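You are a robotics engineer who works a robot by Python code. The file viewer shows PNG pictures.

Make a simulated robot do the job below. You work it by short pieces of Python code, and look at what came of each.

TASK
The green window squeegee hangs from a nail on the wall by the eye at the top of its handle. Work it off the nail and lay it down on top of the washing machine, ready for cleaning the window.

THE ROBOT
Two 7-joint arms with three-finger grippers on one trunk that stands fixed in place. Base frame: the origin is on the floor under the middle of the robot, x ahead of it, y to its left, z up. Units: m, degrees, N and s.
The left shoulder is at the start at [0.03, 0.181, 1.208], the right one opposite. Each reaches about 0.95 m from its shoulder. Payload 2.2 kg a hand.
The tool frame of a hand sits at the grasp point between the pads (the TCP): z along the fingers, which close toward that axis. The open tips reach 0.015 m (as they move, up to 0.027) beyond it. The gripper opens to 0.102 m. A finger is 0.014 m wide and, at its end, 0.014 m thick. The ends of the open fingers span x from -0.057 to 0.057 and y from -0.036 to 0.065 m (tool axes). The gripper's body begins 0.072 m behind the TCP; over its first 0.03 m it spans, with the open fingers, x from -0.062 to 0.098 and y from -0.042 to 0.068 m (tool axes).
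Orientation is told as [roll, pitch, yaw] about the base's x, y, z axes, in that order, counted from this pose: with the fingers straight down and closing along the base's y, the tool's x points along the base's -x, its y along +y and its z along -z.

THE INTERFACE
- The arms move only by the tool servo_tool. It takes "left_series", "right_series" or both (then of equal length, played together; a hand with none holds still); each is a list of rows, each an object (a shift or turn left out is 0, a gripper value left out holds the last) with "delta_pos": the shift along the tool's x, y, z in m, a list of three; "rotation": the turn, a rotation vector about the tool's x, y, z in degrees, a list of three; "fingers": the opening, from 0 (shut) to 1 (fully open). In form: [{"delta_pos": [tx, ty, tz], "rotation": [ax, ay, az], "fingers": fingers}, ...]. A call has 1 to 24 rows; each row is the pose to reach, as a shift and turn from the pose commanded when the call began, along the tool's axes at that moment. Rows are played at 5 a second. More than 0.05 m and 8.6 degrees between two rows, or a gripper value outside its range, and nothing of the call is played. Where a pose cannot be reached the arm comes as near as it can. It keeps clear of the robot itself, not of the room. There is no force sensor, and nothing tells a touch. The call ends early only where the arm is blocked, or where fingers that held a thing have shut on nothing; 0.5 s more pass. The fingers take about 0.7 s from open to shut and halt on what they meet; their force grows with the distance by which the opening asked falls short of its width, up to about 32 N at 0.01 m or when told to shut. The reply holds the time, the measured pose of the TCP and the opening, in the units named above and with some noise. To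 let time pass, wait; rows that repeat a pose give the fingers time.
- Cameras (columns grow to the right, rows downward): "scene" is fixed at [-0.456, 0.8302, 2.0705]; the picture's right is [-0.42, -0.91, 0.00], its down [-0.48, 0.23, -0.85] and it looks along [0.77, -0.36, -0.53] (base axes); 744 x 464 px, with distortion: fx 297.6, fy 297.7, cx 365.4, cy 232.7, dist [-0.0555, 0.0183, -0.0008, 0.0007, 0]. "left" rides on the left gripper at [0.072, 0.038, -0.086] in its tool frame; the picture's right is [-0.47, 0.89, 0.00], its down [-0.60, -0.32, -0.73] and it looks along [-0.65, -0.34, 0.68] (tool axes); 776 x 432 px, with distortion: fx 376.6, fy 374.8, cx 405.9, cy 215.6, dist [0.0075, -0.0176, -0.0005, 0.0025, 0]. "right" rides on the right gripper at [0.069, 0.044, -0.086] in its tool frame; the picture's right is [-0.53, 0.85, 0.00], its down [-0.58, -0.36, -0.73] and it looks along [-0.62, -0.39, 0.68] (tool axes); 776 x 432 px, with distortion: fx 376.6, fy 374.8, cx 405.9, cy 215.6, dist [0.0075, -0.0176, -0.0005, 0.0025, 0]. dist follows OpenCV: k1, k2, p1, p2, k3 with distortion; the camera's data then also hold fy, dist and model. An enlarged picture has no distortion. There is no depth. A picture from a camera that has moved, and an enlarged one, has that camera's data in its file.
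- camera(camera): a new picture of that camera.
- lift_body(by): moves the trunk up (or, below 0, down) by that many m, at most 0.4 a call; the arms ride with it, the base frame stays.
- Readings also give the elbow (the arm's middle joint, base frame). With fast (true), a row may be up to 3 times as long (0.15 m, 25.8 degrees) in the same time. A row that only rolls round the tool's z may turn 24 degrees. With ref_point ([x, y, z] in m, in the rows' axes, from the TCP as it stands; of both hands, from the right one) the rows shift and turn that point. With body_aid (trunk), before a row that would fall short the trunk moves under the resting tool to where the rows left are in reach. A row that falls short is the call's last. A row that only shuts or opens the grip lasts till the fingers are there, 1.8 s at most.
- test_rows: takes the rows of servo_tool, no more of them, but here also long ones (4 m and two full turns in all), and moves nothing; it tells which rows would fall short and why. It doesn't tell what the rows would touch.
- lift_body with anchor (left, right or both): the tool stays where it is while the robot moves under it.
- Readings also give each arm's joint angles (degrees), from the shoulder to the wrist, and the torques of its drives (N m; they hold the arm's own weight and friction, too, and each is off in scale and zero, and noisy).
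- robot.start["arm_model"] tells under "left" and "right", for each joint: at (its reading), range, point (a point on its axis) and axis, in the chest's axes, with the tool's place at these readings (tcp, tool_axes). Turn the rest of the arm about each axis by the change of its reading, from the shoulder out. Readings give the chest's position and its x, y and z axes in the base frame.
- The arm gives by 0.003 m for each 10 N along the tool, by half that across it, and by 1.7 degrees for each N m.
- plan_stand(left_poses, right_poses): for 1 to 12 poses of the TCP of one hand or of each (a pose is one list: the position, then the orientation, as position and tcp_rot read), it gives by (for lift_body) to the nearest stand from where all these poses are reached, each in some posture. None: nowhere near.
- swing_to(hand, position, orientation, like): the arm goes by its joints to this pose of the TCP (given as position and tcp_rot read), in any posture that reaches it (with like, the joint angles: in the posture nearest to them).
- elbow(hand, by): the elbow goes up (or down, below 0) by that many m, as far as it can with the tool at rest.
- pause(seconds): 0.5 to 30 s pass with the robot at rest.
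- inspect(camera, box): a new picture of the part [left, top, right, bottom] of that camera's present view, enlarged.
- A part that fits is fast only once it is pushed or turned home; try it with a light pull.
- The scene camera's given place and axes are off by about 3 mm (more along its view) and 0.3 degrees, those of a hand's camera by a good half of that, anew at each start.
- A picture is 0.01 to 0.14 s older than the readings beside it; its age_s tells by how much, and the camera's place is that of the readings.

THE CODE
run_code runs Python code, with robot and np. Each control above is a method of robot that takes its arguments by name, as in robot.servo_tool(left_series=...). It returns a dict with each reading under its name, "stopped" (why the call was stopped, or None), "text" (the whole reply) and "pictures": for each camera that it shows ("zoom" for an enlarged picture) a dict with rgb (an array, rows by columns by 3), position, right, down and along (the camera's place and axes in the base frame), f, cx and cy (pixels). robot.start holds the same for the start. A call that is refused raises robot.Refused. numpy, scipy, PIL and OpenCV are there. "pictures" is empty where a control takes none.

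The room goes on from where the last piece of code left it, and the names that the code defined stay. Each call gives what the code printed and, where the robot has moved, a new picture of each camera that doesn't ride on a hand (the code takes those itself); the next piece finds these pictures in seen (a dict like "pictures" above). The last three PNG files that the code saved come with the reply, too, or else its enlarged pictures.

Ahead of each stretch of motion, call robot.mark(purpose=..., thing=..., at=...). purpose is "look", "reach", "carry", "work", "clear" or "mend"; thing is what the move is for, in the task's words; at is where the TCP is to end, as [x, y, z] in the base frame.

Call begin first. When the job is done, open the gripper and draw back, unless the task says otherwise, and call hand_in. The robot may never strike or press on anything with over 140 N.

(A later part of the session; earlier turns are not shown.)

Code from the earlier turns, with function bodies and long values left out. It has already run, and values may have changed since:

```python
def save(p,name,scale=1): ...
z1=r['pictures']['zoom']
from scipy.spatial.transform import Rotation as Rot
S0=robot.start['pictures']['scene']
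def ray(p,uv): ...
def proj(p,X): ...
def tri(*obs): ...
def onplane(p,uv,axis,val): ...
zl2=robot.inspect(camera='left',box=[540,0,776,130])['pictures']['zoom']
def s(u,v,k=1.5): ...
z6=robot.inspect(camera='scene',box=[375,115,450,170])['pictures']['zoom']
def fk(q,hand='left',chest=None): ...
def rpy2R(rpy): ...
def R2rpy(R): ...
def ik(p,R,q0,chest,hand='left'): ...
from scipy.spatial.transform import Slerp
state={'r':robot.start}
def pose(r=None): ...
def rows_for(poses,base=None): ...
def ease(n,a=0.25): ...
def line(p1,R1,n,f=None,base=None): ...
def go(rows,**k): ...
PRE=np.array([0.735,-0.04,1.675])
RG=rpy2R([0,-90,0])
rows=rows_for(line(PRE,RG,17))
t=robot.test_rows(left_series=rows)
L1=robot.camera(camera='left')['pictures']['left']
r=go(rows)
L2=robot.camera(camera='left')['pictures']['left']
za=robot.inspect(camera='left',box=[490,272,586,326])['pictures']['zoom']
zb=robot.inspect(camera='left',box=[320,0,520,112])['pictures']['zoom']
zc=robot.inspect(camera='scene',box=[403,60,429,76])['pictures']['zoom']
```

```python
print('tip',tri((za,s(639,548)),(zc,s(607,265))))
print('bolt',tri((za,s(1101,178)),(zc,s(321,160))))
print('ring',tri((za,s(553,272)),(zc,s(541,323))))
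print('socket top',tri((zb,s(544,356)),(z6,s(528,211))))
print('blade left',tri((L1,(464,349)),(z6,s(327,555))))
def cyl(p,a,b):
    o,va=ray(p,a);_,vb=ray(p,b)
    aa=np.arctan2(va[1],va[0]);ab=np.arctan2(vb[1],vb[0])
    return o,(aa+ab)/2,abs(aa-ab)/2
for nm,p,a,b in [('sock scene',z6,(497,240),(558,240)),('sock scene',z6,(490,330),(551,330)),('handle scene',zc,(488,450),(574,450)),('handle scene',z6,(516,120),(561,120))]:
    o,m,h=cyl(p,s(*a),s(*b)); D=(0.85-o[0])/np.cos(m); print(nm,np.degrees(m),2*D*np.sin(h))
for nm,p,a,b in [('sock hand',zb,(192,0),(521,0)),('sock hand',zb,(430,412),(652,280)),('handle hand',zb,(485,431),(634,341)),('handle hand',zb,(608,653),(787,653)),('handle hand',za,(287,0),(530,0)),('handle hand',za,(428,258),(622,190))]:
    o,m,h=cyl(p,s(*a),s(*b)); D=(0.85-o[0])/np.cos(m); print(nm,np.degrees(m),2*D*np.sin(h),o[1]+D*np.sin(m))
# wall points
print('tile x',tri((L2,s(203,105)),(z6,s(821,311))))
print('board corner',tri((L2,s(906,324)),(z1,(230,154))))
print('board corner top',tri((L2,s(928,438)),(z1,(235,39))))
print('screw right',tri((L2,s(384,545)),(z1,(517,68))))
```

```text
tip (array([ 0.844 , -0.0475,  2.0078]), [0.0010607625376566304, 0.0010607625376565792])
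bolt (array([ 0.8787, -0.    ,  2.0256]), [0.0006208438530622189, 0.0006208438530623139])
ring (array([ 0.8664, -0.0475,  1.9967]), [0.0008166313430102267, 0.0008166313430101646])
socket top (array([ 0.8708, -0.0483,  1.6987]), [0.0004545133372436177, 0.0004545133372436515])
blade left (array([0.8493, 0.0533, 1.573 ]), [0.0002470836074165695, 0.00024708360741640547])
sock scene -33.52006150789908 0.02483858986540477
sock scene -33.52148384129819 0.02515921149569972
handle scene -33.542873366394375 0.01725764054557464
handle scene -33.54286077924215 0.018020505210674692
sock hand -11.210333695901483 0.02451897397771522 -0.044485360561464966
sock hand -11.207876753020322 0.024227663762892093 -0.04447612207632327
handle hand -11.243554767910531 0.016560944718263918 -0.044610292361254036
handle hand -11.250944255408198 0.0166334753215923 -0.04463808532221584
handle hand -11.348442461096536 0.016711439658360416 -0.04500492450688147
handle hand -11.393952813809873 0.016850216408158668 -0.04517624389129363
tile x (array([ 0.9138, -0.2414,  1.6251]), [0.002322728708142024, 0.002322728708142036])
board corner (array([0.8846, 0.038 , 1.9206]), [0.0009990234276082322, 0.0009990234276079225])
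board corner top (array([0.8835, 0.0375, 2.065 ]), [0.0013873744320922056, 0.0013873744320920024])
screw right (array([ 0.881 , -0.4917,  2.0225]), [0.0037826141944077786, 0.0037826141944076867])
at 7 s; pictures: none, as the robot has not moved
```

```python
print('blade ends',onplane(L1,(464,349),2,1.566),onplane(L1,(352,371),2,1.566))
for nm,uv in [('base',(490,298)),('bend',(587,303)),('tip',(607,265)),('ring c',(541,323)),('in top',(544,285)),('in bot',(538,366)),('out top',(546,265))]:
    print(nm,onplane(zc,s(*uv),1,-0.0465))
G=np.array([0.854,-0.0548,1.668])
robot.mark(purpose='reach',thing='green window squeegee',at=G.tolist())
rows=rows_for(line(G,RG,7,f=(0.98,0.8)))
t=robot.test_rows(left_series=rows); print(t['text'])
if 'every row is in reach' in t['text']:
    r=go(rows)
    L3=robot.camera(camera='left')['pictures']['left']; save(L3,'l3.png',1.5)
    zd=robot.inspect(camera='scene',box=[375,115,450,170])['pictures']['zoom']; save(zd,'zd.png',1.5)
```

```text
blade ends [0.8652 0.048  1.566 ] [ 0.8619 -0.1424  1.566 ]
base [ 0.8859 -0.0465  2.0002]
bend [ 0.8504 -0.0465  2.0007]
tip [ 0.8444 -0.0465  2.0076]
ring c [ 0.8664 -0.0465  1.9965]
in top [ 0.8664 -0.0465  2.0033]
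in bot [ 0.8663 -0.0465  1.9889]
out top [ 0.8662 -0.0465  2.0068]
every row is in reach
clock: 10.3
left_position: [0.8545, -0.055, 1.6701]
left_tcp_rot: [168.4, -89.7, -168.5]
left_width: 0.0799
left_joint angles: [-27.8, 50.4, 5.4, 44.6, -110.0, 29.4, 92.3]
left_joint torques: [-8.91, -22.76, -16.07, -9.1, -0.95, 0.1, 0.06]
left_elbow: [0.3114, 0.1071, 1.6376]
right_position: [0.5539, -0.1828, 1.4457]
right_tcp_rot: [0.2, 0.1, 0.0]
right_width: 0.0995
right_joint angles: [-10.1, 16.3, 15.9, 74.6, -20.2, 77.5, 15.3]
right_joint torques: [-6.61, -14.19, -12.57, -7.7, -0.19, 0.1, 0.14]
right_elbow: [0.2137, -0.2581, 1.713]
left joints allow a turn about the tool's z of: [260.0, -110.0]
trunk travel left (down, up): [-0.492, 0.048]
chest position: [0.0055, -0.0013, 1.4064]
chest axes: [[1.0, 0.0, -0.0037], [0.0, 1.0, 0.0009], [0.0037, -0.0009, 1.0]]
at 10 s; pictures: scene, l3.png, zd.png
```

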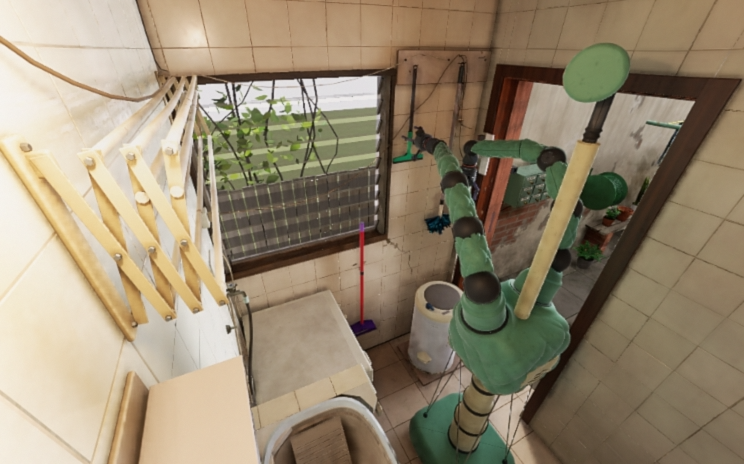

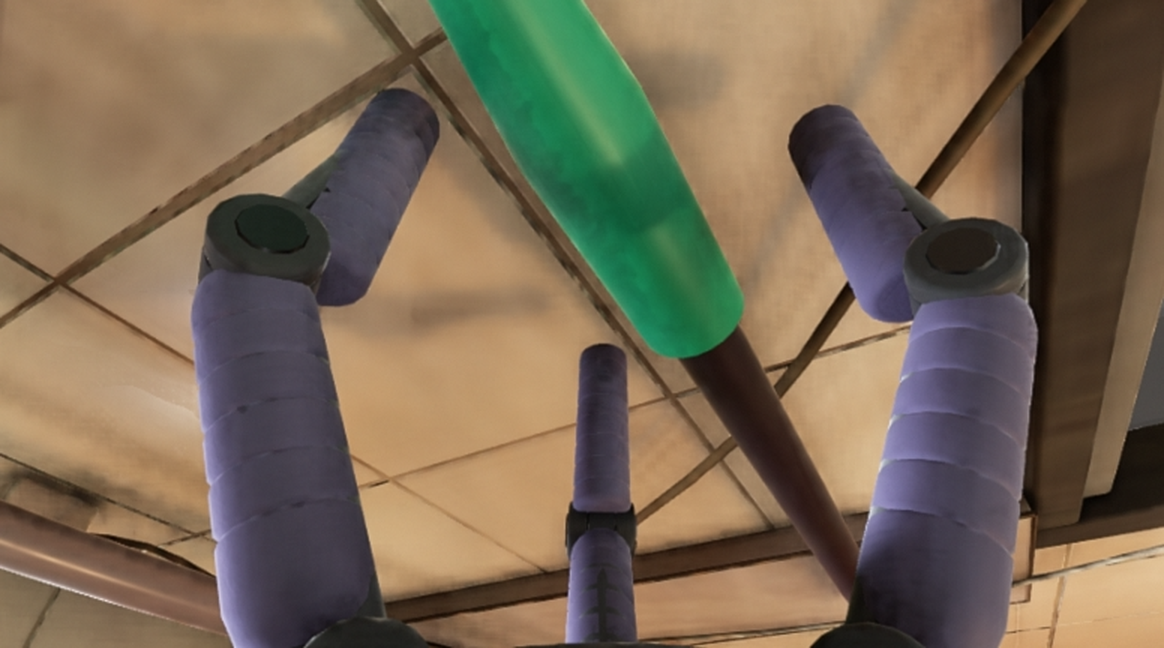

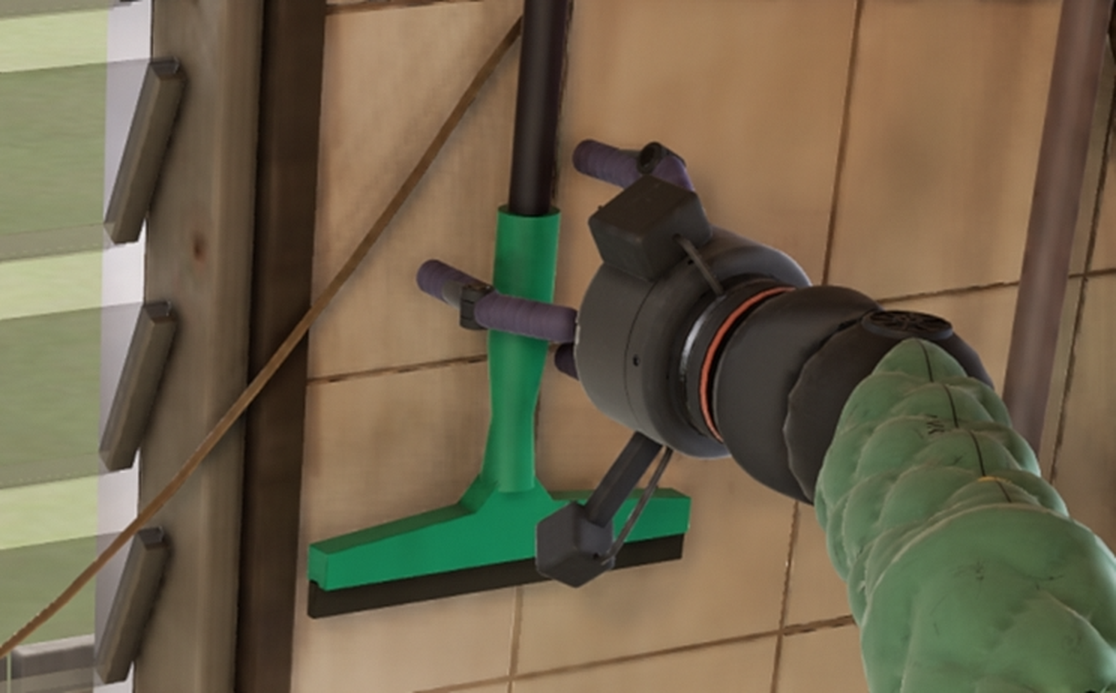

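```python
for nm,p,a,b,d in [('sock',L3,(560,228),(690,187),0.0262),('sock',L3,(640,337),(740,291),0.0262),('handle',L3,(681,361),(740,328),0.018),('handle',L3,(800,531),(835,497),0.018)]:
    o,m,h=cyl(p,s(*a),s(*b)); D=d/2/np.sin(h); 
    # intersection with the earlier bearing
    o2=L2['position'];m2=np.radians(-11.22)
    tt=np.linalg.solve(np.array([[np.cos(m),-np.cos(m2)],[np.sin(m),-np.sin(m2)]]),(o2-o)[:2])
    print(nm,o[:2]+D*np.array([np.cos(m),np.sin(m)]),o[:2]+tt[0]*np.array([np.cos(m),np.sin(m)]))
X,e=tri((L3,s(694,322)),(zb,s(544,356))); p,R=pose(); print(X,e,R.T@(X-p)); print(R)
print('cyl end',onplane(L3,s(578,132),0,0.867))
```

```text
sock [ 0.863 -0.046] [ 0.8734 -0.0492]
sock [ 0.8636 -0.0464] [ 0.871  -0.0487]
handle [ 0.8677 -0.0473] [ 0.875  -0.0495]
handle [ 0.8616 -0.0446] [ 0.8855 -0.0516]
[ 0.8605 -0.0461  1.6949] [0.0004941394494056532, 0.0004941394494056743] [-0.0247  0.0089  0.0061]
[[ 0.0051  0.0017  1.    ]
 [ 0.001   1.     -0.0017]
 [-1.      0.0011  0.0051]]
cyl end [ 0.867  -0.0475  1.6422]
at 10 s; pictures: none, as the robot has not moved
```

```python
rows=[{'delta_pos':[0.002,0.0007,0],'fingers':0.62},{'delta_pos':[0.003,0.001,0],'fingers':0.46},{'delta_pos':[0.003,0.001,0],'fingers':0.0}]
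r=go(rows)
L4=robot.camera(camera='left')['pictures']['left']; save(L4,'l4.png',1.5)
zd=robot.inspect(camera='scene',box=[375,115,450,170])['pictures']['zoom']; save(zd,'zd.png',1.5)
ze=robot.inspect(camera='scene',box=[403,60,429,76])['pictures']['zoom']; save(ze,'ze.png',1.5)
```

```text
clock: 11.8
left_position: [0.854, -0.0545, 1.6664]
left_tcp_rot: [146.9, -89.9, -147.0]
left_width: 0.0349
left_joint angles: [-27.7, 49.7, 6.1, 45.2, -110.7, 29.5, 93.3]
left_joint torques: [-9.74, -23.7, -17.26, -9.5, -0.95, 0.08, -0.09]
left_elbow: [0.3115, 0.1078, 1.643]
right_position: [0.554, -0.1826, 1.4456]
right_tcp_rot: [0.2, 0.1, 0.0]
right_width: 0.0995
right_joint angles: [-10.1, 16.3, 15.9, 74.6, -20.2, 77.5, 15.3]
right_joint torques: [-6.47, -14.66, -12.35, -7.36, -0.2, 0.09, 0.15]
right_elbow: [0.2137, -0.2581, 1.713]
left joints allow a turn about the tool's z of: [260.0, -110.0]
trunk travel left (down, up): [-0.492, 0.048]
chest position: [0.0056, -0.0012, 1.4064]
chest axes: [[1.0, 0.0, -0.0039], [0.0, 1.0, 0.0008], [0.0039, -0.0008, 1.0]]
at 12 s; pictures: scene, l4.png, zd.png, ze.png
```

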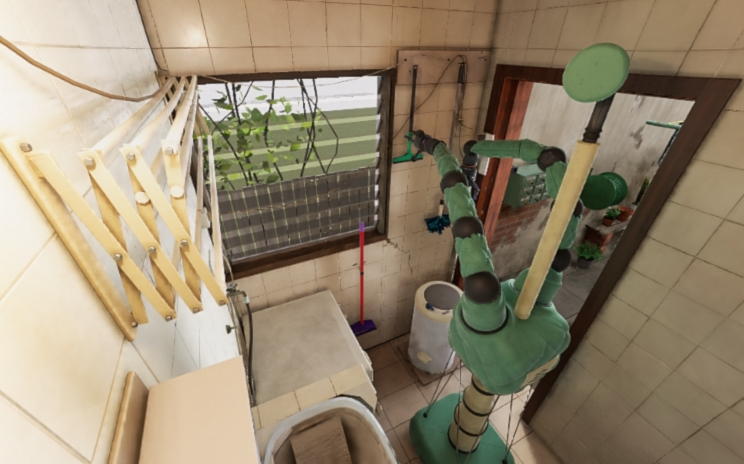

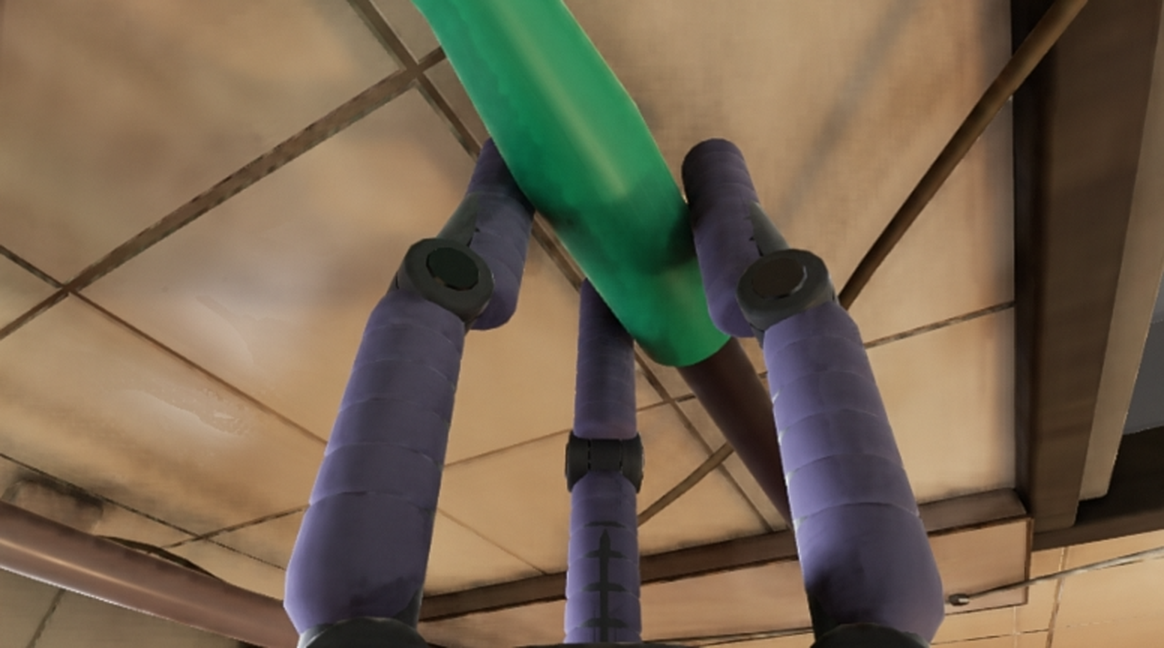

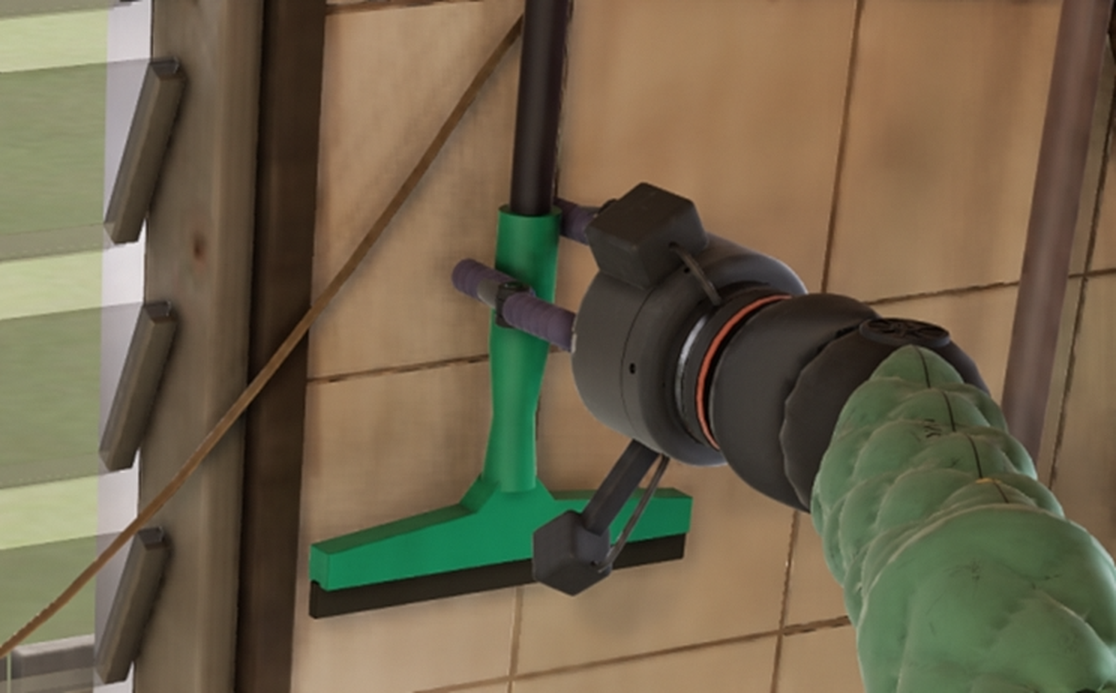

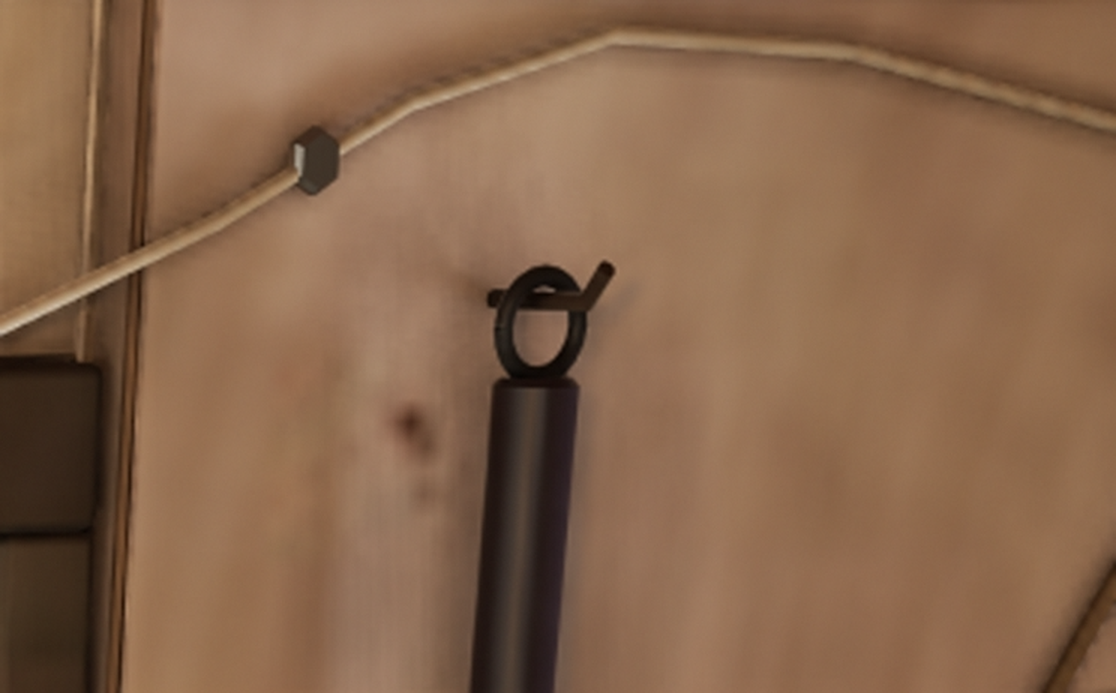

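```python
GP,GR=pose()
robot.mark(purpose='work',thing='green window squeegee, off the nail',at=(GP+[-0.06,0,0.02]).tolist())
rows=[{'delta_pos':[-0.003,0,-0.0005]},{'delta_pos':[-0.005,0,-0.004]},{'delta_pos':[-0.0058,0,-0.009]},{'delta_pos':[-0.0065,0,-0.013]}]
r=go(rows)
ze=robot.inspect(camera='scene',box=[403,60,429,76])['pictures']['zoom']; save(ze,'ze.png',1.5)
print(proj(ze,np.array([0.8664-0.013,-0.0465,1.9965+0.0065]))*1.5)
```

```text
clock: 13.1
left_position: [0.841, -0.0531, 1.6726]
left_tcp_rot: [127.2, -89.8, -127.2]
left_width: 0.0349
left_joint angles: [-28.3, 46.2, 8.0, 48.1, -112.3, 30.6, 95.2]
left_joint torques: [-9.53, -22.9, -16.93, -9.76, -1.15, 0.26, 0.08]
left_elbow: [0.3046, 0.115, 1.6532]
right_position: [0.554, -0.1827, 1.4457]
right_tcp_rot: [0.2, 0.1, 0.0]
right_width: 0.0995
right_joint angles: [-10.1, 16.3, 15.9, 74.6, -20.2, 77.6, 15.3]
right_joint torques: [-6.32, -14.27, -12.34, -7.47, -0.24, 0.06, 0.14]
right_elbow: [0.2137, -0.2581, 1.713]
left joints allow a turn about the tool's z of: [270.0, -100.0]
trunk travel left (down, up): [-0.492, 0.048]
chest position: [0.0055, -0.0012, 1.4064]
chest axes: [[1.0, 0.0, -0.0038], [0.0, 1.0, 0.0009], [0.0038, -0.0009, 1.0]]
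[579.4626 288.9036]
at 13 s; pictures: scene, ze.png
```

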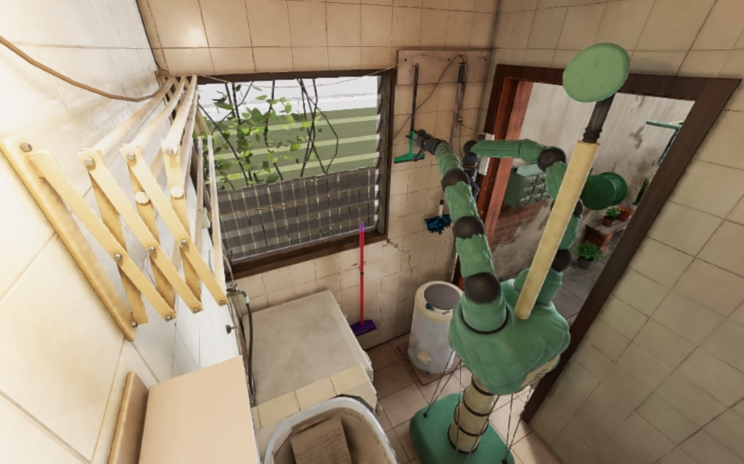

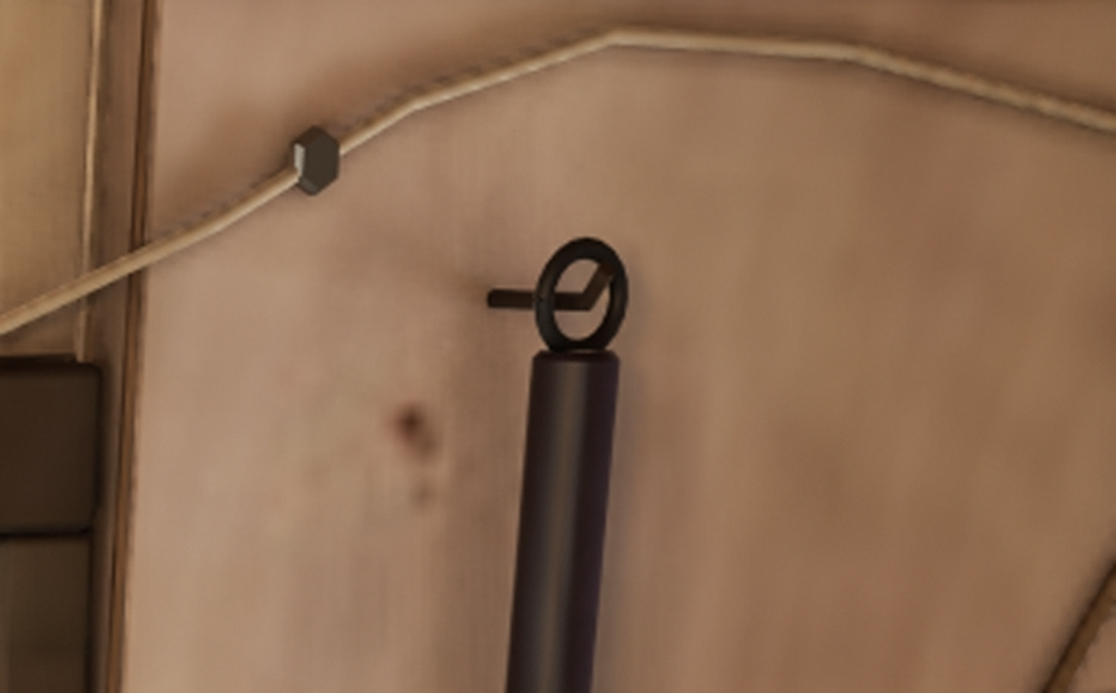

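```python
rows=[{'delta_pos':[-0.0025,0,-0.003]},{'delta_pos':[-0.0058,0,-0.007]},{'delta_pos':[-0.0085,0,-0.012]},{'delta_pos':[-0.0105,0,-0.021]},{'delta_pos':[-0.012,0,-0.035]},{'delta_pos':[-0.012,0,-0.047]}]
r=go(rows)
ze=robot.inspect(camera='scene',box=[403,60,429,76])['pictures']['zoom']; save(ze,'ze.png',1.0)
L5=robot.camera(camera='left')['pictures']['left']; save(L5,'l5.png',1.5)
zw=robot.inspect(camera='scene',box=[220,275,400,450])['pictures']['zoom']; save(zw,'zw.png',2)
```

```text
clock: 15.0
left_position: [0.7941, -0.0524, 1.6833]
left_tcp_rot: [130.4, -89.8, -130.6]
left_width: 0.0349
left_joint angles: [-30.6, 35.0, 14.2, 57.8, -117.0, 34.5, 101.3]
left_joint torques: [-8.58, -20.77, -16.63, -9.73, -1.14, 0.49, -0.02]
left_elbow: [0.2647, 0.1349, 1.6858]
right_position: [0.5547, -0.1821, 1.4462]
right_tcp_rot: [0.2, 0.1, 0.0]
right_width: 0.0995
right_joint angles: [-10.1, 16.4, 15.9, 74.5, -20.2, 77.6, 15.3]
right_joint torques: [-6.55, -14.8, -12.11, -7.55, -0.2, 0.0, 0.17]
right_elbow: [0.2137, -0.2581, 1.713]
left joints allow a turn about the tool's z of: [270.0, -100.0]
trunk travel left (down, up): [-0.492, 0.048]
chest position: [0.0055, -0.0012, 1.4064]
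chest axes: [[1.0, 0.0, -0.0038], [0.0, 1.0, 0.0008], [0.0038, -0.0008, 1.0]]
at 15 s; pictures: scene, ze.png, l5.png, zw.png
```

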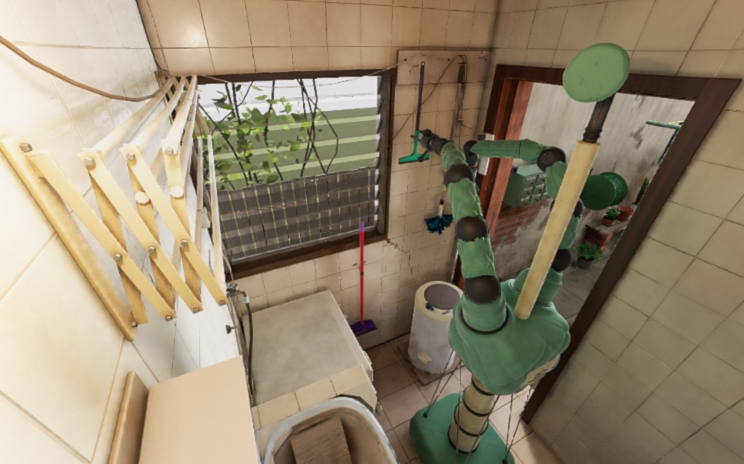

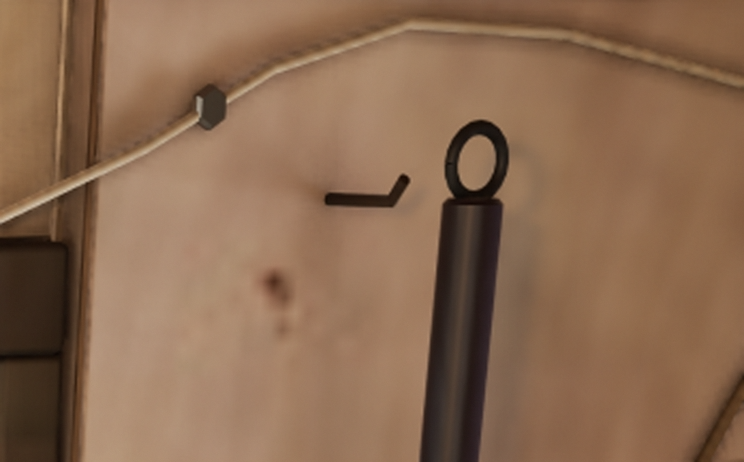

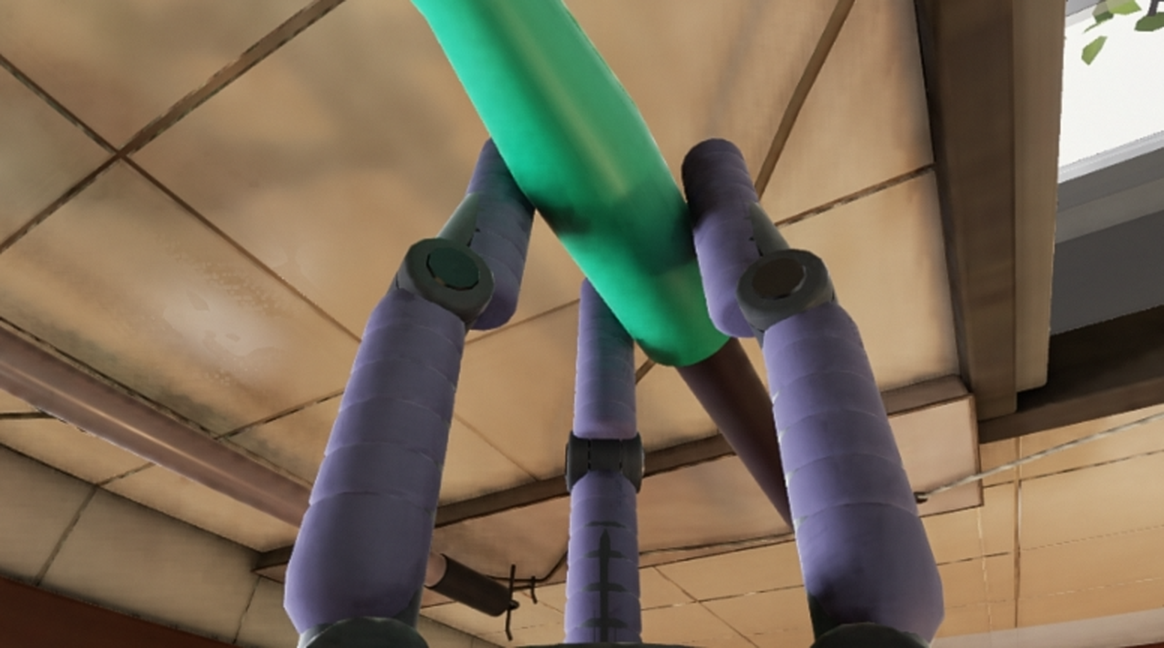

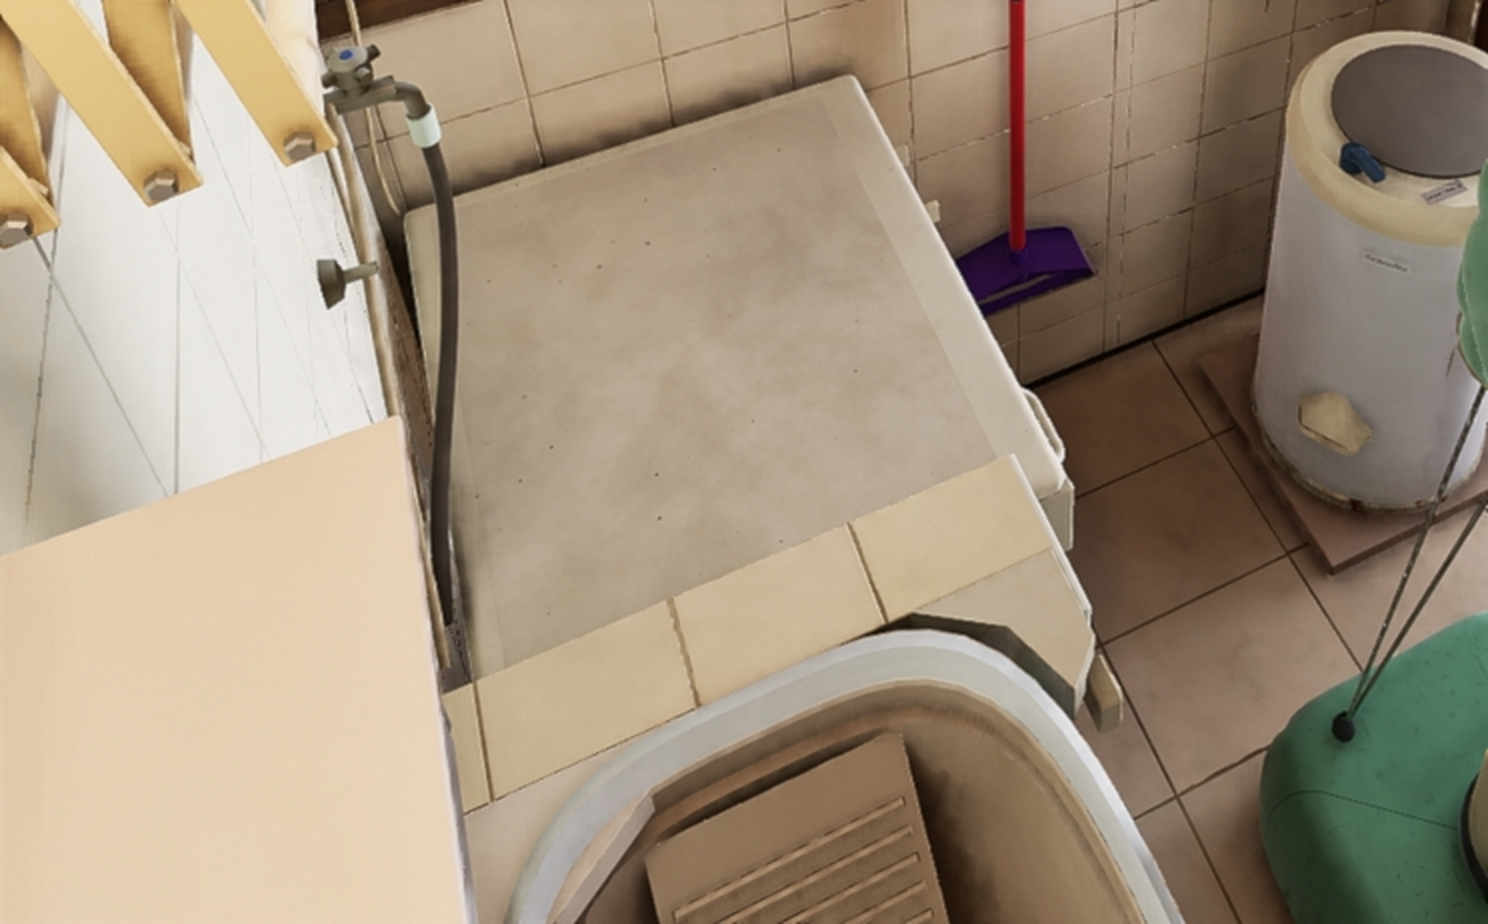

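```python
for uv in [(852,76),(405,213),(1064,485),(472,684)]: print(onplane(zw,s(*uv,k=2),2,0.79))
print('rack',onplane(S0,(209,137),0,0.8))
p0,R0_=pose()
ABOVE=np.array([0.495,0.665,1.23]); YAW=33
def sm(u): u=np.clip(u,0,1); return u*u*(3-2*u)
ctrl=np.array([p0,[0.62,0.10,1.66],[0.50,0.45,1.47],ABOVE])
tt=np.linspace(0,1,1001)
B=((1-tt)**3)[:,None]*ctrl[0]+(3*tt*(1-tt)**2)[:,None]*ctrl[1]+(3*tt**2*(1-tt))[:,None]*ctrl[2]+(tt**3)[:,None]*ctrl[3]
Ls=np.r_[0,np.cumsum(np.linalg.norm(np.diff(B,axis=0),axis=1))]; print(Ls[-1])
RP=rpy2R([0,0,YAW]); sl=Slerp([0,1],Rot.from_matrix([R0_,RP]))
path=[]
for u in ease(24,0.17):
    p=np.array([np.interp(u*Ls[-1],Ls,B[:,k]) for k in range(3)])
    w=0.5*u+0.5*sm(u)
    path.append((p,sl(min(w,1)).as_matrix(),None))
SQ=np.array([[-0.345,0.007,0.012],[0.127,0.103,0.012],[0.127,-0.09,0.012]])
q=np.array(state['r']['left_joint angles']); pp,Rp=p0,R0_
for p,R,_ in path:
    q,e,er=ik(p,R,q,state['r']['chest position'])
    print(p.round(3),'eye',(p+R@SQ[0]).round(3),'step',round(np.linalg.norm(p-pp),3),round(np.degrees(Rot.from_matrix(Rp.T@R).magnitude()),1),q.round(0),round(e,4)); pp,Rp=p,R
rows=rows_for(path)
print(robot.test_rows(left_series=rows)['text'])
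print(robot.plan_stand(left_poses=[[0.495,0.665,0.81,0,0,YAW],[0.495,0.665,0.95,0,0,YAW]])['text'])
```

```text
[0.8784 0.4532 0.79  ]
[0.8814 0.9715 0.79  ]
[0.2819 0.4554 0.79  ]
[0.3297 0.973  0.79  ]
rack [0.8    0.8873 1.7918]
0.9308310606622604
[ 0.79  -0.049  1.683] eye [ 0.803 -0.042  2.028] step 0.006 0.3 [ -30.   34.   15.   59. -117.   34.  102.] 0.0
[ 0.777 -0.037  1.68 ] eye [ 0.795 -0.029  2.025] step 0.017 1.0 [ -30.   31.   16.   62. -117.   35.  103.] 0.0
[ 0.757 -0.017  1.676] eye [ 0.786 -0.005  2.02 ] step 0.029 1.8 [ -30.   25.   18.   68. -117.   35.  104.] 0.0
[0.732 0.013 1.667] eye [0.776 0.03  2.009] step 0.04 2.9 [ -29.   19.   19.   75. -115.   36.  105.] 0.0
[0.705 0.049 1.655] eye [0.77  0.073 1.993] step 0.047 3.9 [ -27.   12.   20.   82. -112.   35.  103.] 0.0
[0.68  0.086 1.64 ] eye [0.768 0.118 1.972] step 0.047 4.4 [ -25.    7.   19.   88. -107.   34.  100.] 0.0
[0.657 0.123 1.623] eye [0.77  0.166 1.947] step 0.047 4.9 [ -22.    3.   18.   93. -100.   32.   95.] 0.0
[0.637 0.161 1.605] eye [0.775 0.214 1.917] step 0.047 5.2 [-19.  -0.  16.  98. -92.  30.  88.] 0.0
[0.618 0.199 1.586] eye [0.782 0.264 1.882] step 0.047 5.5 [-15.  -2.  13. 102. -81.  28.  79.] 0.0
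[0.6   0.237 1.565] eye [0.789 0.315 1.843] step 0.047 5.7 [-10.  -3.  10. 105. -69.  27.  67.] 0.0
[0.584 0.275 1.543] eye [0.796 0.366 1.8  ] step 0.047 5.9 [ -5.  -3.   7. 107. -57.  28.  54.] 0.0
[0.57  0.313 1.52 ] eye [0.802 0.417 1.753] step 0.047 5.9 [  1.  -2.   5. 107. -45.  29.  42.] 0.0
[0.557 0.35  1.495] eye [0.807 0.468 1.702] step 0.047 5.9 [  7.  -1.   3. 106. -35.  31.  31.] 0.0
[0.545 0.388 1.47 ] eye [0.809 0.518 1.649] step 0.047 5.9 [ 12.   2.   2. 104. -27.  35.  22.] 0.0
[0.534 0.425 1.444] eye [0.81  0.567 1.594] step 0.047 5.7 [ 18.   5.   2. 101. -22.  38.  15.] 0.0
[0.525 0.461 1.416] eye [0.809 0.615 1.538] step 0.047 5.5 [ 23.   9.   1.  98. -19.  42.  10.] 0.0
[0.516 0.497 1.388] eye [0.806 0.661 1.481] step 0.047 5.2 [ 27.  13.   1.  93. -17.  46.   6.] 0.0
[0.509 0.533 1.358] eye [0.801 0.705 1.425] step 0.047 4.9 [ 31.  19.   0.  88. -16.  50.   3.] 0.0
[0.504 0.568 1.327] eye [0.796 0.747 1.37 ] step 0.047 4.4 [ 35.  25.  -1.  82. -16.  54.   1.] 0.0
[0.499 0.602 1.296] eye [0.79  0.787 1.317] step 0.047 3.9 [ 38.  31.  -2.  75. -16.  58.  -1.] 0.0
[0.497 0.63  1.267] eye [0.785 0.82  1.272] step 0.04 2.9 [ 41.  38.  -3.  69. -16.  61.  -3.] 0.0
[0.496 0.65  1.247] eye [0.782 0.842 1.242] step 0.029 1.8 [ 42.  43.  -4.  63. -16.  64.  -4.] 0.0
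[0.495 0.661 1.234] eye [0.781 0.855 1.224] step 0.017 1.0 [ 43.  46.  -4.  60. -16.  66.  -5.] 0.0
[0.495 0.665 1.23 ] eye [0.781 0.859 1.218] step 0.006 0.3 [ 43.  47.  -4.  58. -16.  66.  -6.] 0.0
every row is in reach
by: -0.3
at 15 s; pictures: scene
```

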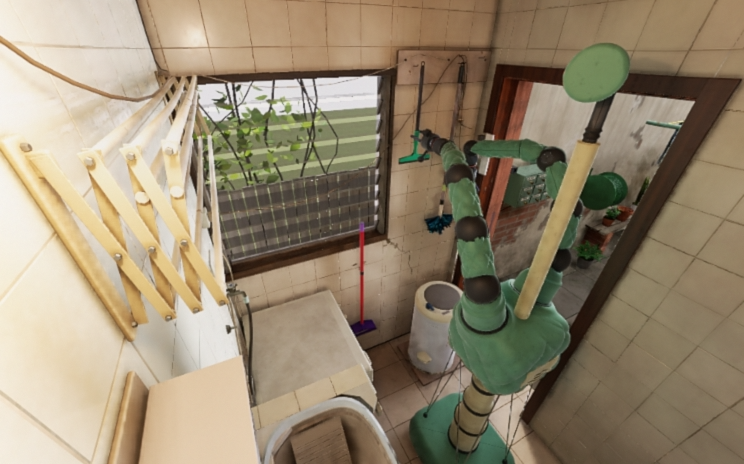

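```python
robot.mark(purpose='carry',thing='green window squeegee, to the top of the washing machine',at=[0.495,0.665,0.817])
r=go(rows)
L6=robot.camera(camera='left')['pictures']['left']; save(L6,'l6.png',1.5)
zf=robot.inspect(camera='left',box=[250,0,620,206])['pictures']['zoom']; save(zf,'zf.png',1.5)
zw2=robot.inspect(camera='scene',box=[200,230,420,430])['pictures']['zoom']; save(zw2,'zw2.png',1.5)
```

```text
clock: 21.2
left_position: [0.4959, 0.6612, 1.2268]
left_tcp_rot: [-0.2, 0.1, 33.2]
left_width: 0.0349
left_joint angles: [43.1, 44.8, -2.9, 59.9, -15.9, 64.9, -4.8]
left_joint torques: [-6.67, -24.66, -16.1, -8.21, 0.1, 0.1, -0.01]
left_elbow: [0.2369, 0.45, 1.572]
right_position: [0.5543, -0.1794, 1.4452]
right_tcp_rot: [0.1, 0.1, 0.0]
right_width: 0.0995
right_joint angles: [-10.0, 16.4, 15.9, 74.4, -20.2, 77.6, 15.1]
right_joint torques: [-6.61, -14.23, -12.41, -7.48, -0.17, 0.11, 0.15]
right_elbow: [0.2137, -0.2581, 1.713]
left joints allow a turn about the tool's z of: [160.0, -170.0]
trunk travel left (down, up): [-0.492, 0.048]
chest position: [0.0046, 0.0021, 1.4063]
chest axes: [[1.0, 0.0, -0.0033], [0.0, 1.0, -0.0015], [0.0033, 0.0015, 1.0]]
at 21 s; pictures: scene, l6.png, zf.png, zw2.png
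```

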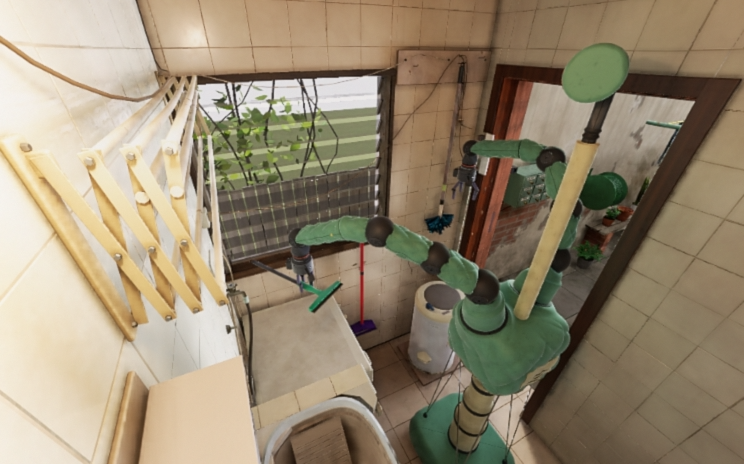

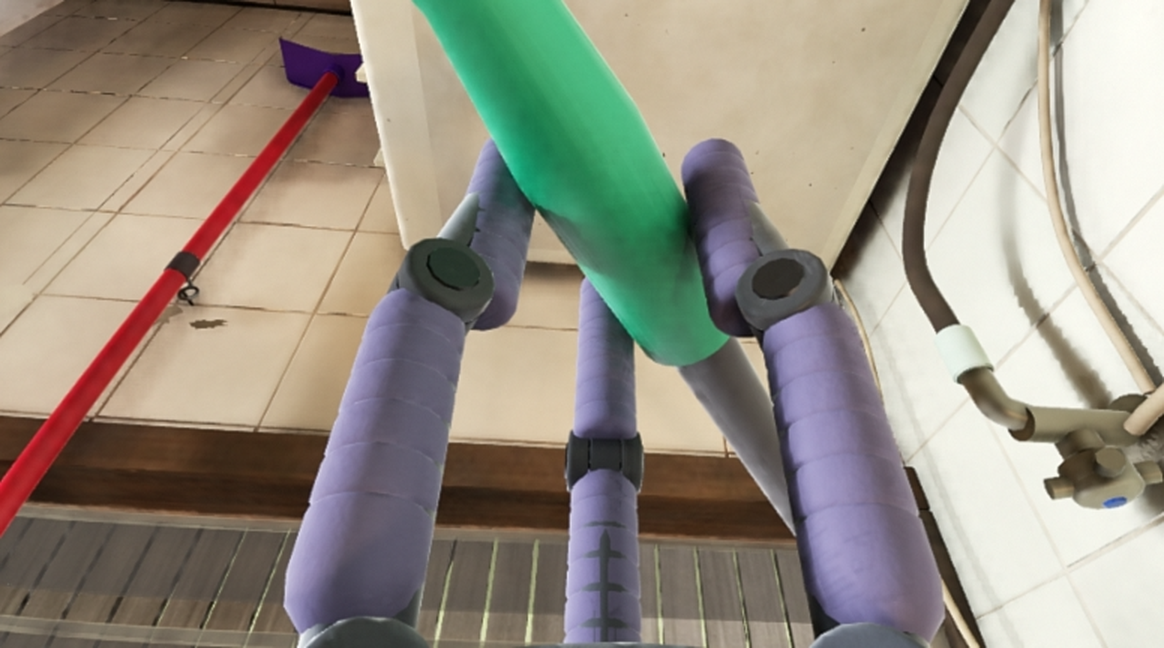

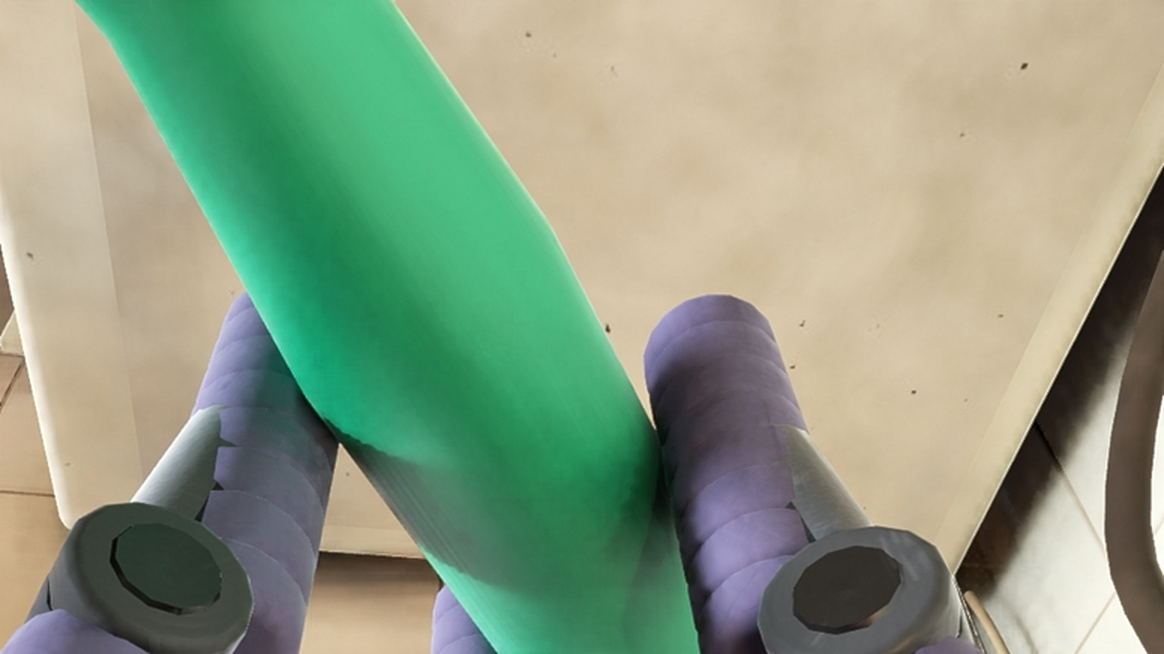

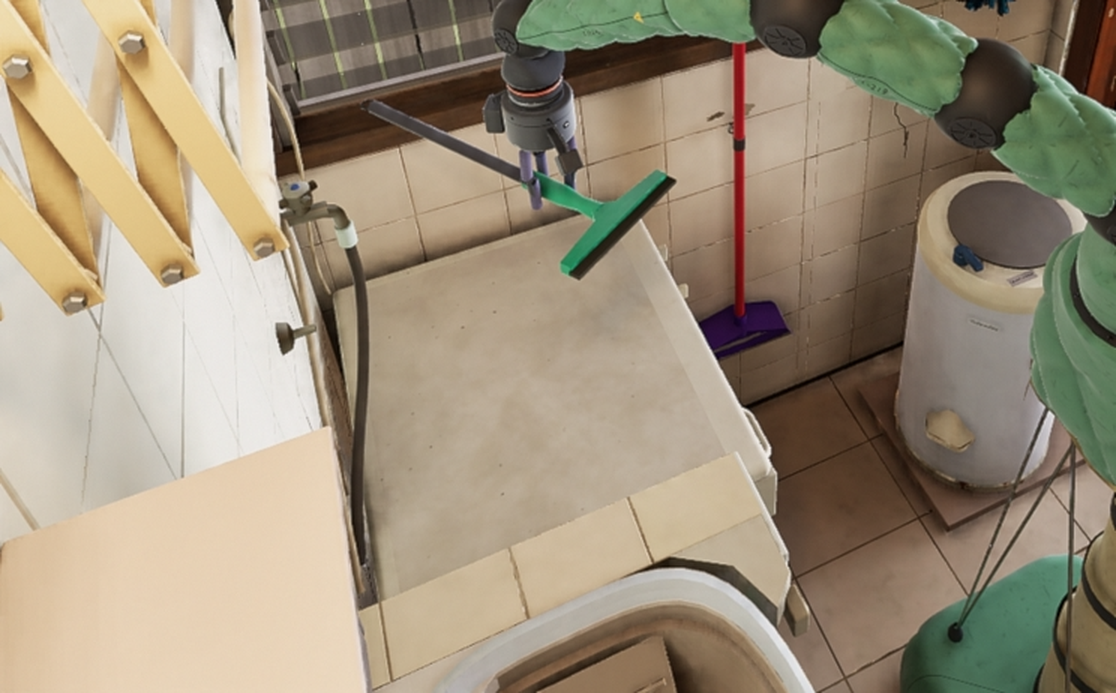

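```python
for a,b in [((1024,66),(525,397)),((802,324),(600,266)),((914,392),(489,281)),((792,367),(647,243))]:
    print(tri((zf,s(*a)),(zw,s(*b,k=2))))
for a in [(1024,66),(802,324),(914,392),(792,367),(607,328),(528,35),(962,135),(1001,316)]:
    X=onplane(zf,s(*a),2,0.79); print(a,X,proj(zw,X)*2)
print('tap',tri((L6,s(963,350)),(zw,s(425,127,k=2))))
print('corner',tri((L6,s(405,248)),(zl2,s(352,260))))
p,R=pose()
print(proj(zw2,p+SQ@R.T)*1.5)
```

```text
(array([0.576 , 0.8872, 0.8009]), [0.0026116826318978315, 0.00261168263189769])
(array([0.651 , 0.7983, 0.8709]), [0.007756489319665912, 0.007756489319665797])
(array([0.7324, 0.8985, 0.7999]), [0.003834732280296134, 0.003834732280296055])
(array([0.6077, 0.7619, 0.9491]), [0.024185043338994915, 0.02418504333899496])
(1024, 66) [0.5776 0.8898 0.79  ] [525.952  404.6457]
(802, 324) [0.7026 0.832  0.79  ] [563.1036 288.5407]
(914, 392) [0.7347 0.9002 0.79  ] [491.0134 288.4277]
(792, 367) [0.7265 0.8338 0.79  ] [557.1629 272.4224]
(607, 328) [0.714  0.7374 0.79  ] [650.8484 250.1695]
(528, 35) [0.5858 0.6832 0.79  ] [732.4901 322.5901]
(962, 135) [0.6073 0.8749 0.79  ] [536.4342 374.9954]
(1001, 316) [0.6889 0.927  0.79  ] [470.2475 330.868 ]
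tap (array([0.6787, 0.9127, 1.0742]), [0.0037931195414652795, 0.0037931195414655666])
corner (array([0.8672, 0.4505, 0.7877]), [0.0008024000774171315, 0.0008024000774173135])
[[360.3416 104.5035]
 [575.6427 284.6538]
 [675.4682 184.3485]]
at 21 s; pictures: none, as the robot has not moved
```

```python
r=robot.lift_body(by=-0.3); state['r']=r; print(r['text'])
L7=robot.camera(camera='left')['pictures']['left']; save(L7,'l7.png',1.5)
for a in [(1024,66),(802,324),(914,392),(792,367),(607,328),(528,35),(612,69),(962,135),(1001,316),(30,257),(67,464)]:
    X=onplane(zf,s(*a),2,0.795); print(a,X,proj(L7,X)*1.5)
zw3=robot.inspect(camera='scene',box=[235,280,385,420])['pictures']['zoom']; save(zw3,'zw3.png',1.5)
```

```text
clock: 25.6
left_position: [0.4964, 0.6609, 0.9286]
left_tcp_rot: [-0.3, 0.2, 33.2]
left_width: 0.0349
left_joint angles: [43.0, 48.8, -10.9, 63.9, -15.8, 65.0, -4.8]
left_joint torques: [-6.51, -24.61, -15.82, -8.33, 0.0, -0.01, 0.04]
left_elbow: [0.2388, 0.4487, 1.2718]
right_position: [0.5528, -0.18, 1.1466]
right_tcp_rot: [0.1, 0.1, 0.0]
right_width: 0.0995
right_joint angles: [-10.0, 17.1, 14.5, 75.1, -20.2, 77.5, 15.2]
right_joint torques: [-7.09, -14.28, -11.84, -7.21, -0.28, -0.01, 0.17]
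right_elbow: [0.2155, -0.2602, 1.4174]
trunk travel left (down, up): [-0.192, 0.348]
chest position: [0.0032, 0.0011, 1.106]
chest axes: [[1.0, 0.0, -0.0033], [0.0, 1.0, -0.0016], [0.0033, 0.0016, 1.0]]
(1024, 66) [0.576  0.8875 0.795 ] [1046.1817  252.8747]
(802, 324) [0.6998 0.8303 0.795 ] [838.5086 391.4714]
(914, 392) [0.7316 0.8978 0.795 ] [914.2935 423.6624]
(792, 367) [0.7235 0.8321 0.795 ] [827.5305 411.9658]
(607, 328) [0.7111 0.7366 0.795 ] [693.2243 393.2393]
(528, 35) [0.5841 0.6829 0.795 ] [637.7077 234.436 ]
(612, 69) [0.5937 0.7189 0.795 ] [706.2577 254.8103]
(962, 135) [0.6055 0.8728 0.795 ] [984.6057 292.7653]
(1001, 316) [0.6863 0.9244 0.795 ] [988.0508 387.6021]
(30, 257) [0.7011 0.4642 0.795 ] [259.2455 357.6279]
(67, 464) [0.8195 0.4617 0.795 ] [310.9857 454.8313]
at 26 s; pictures: scene, l7.png, zw3.png
```

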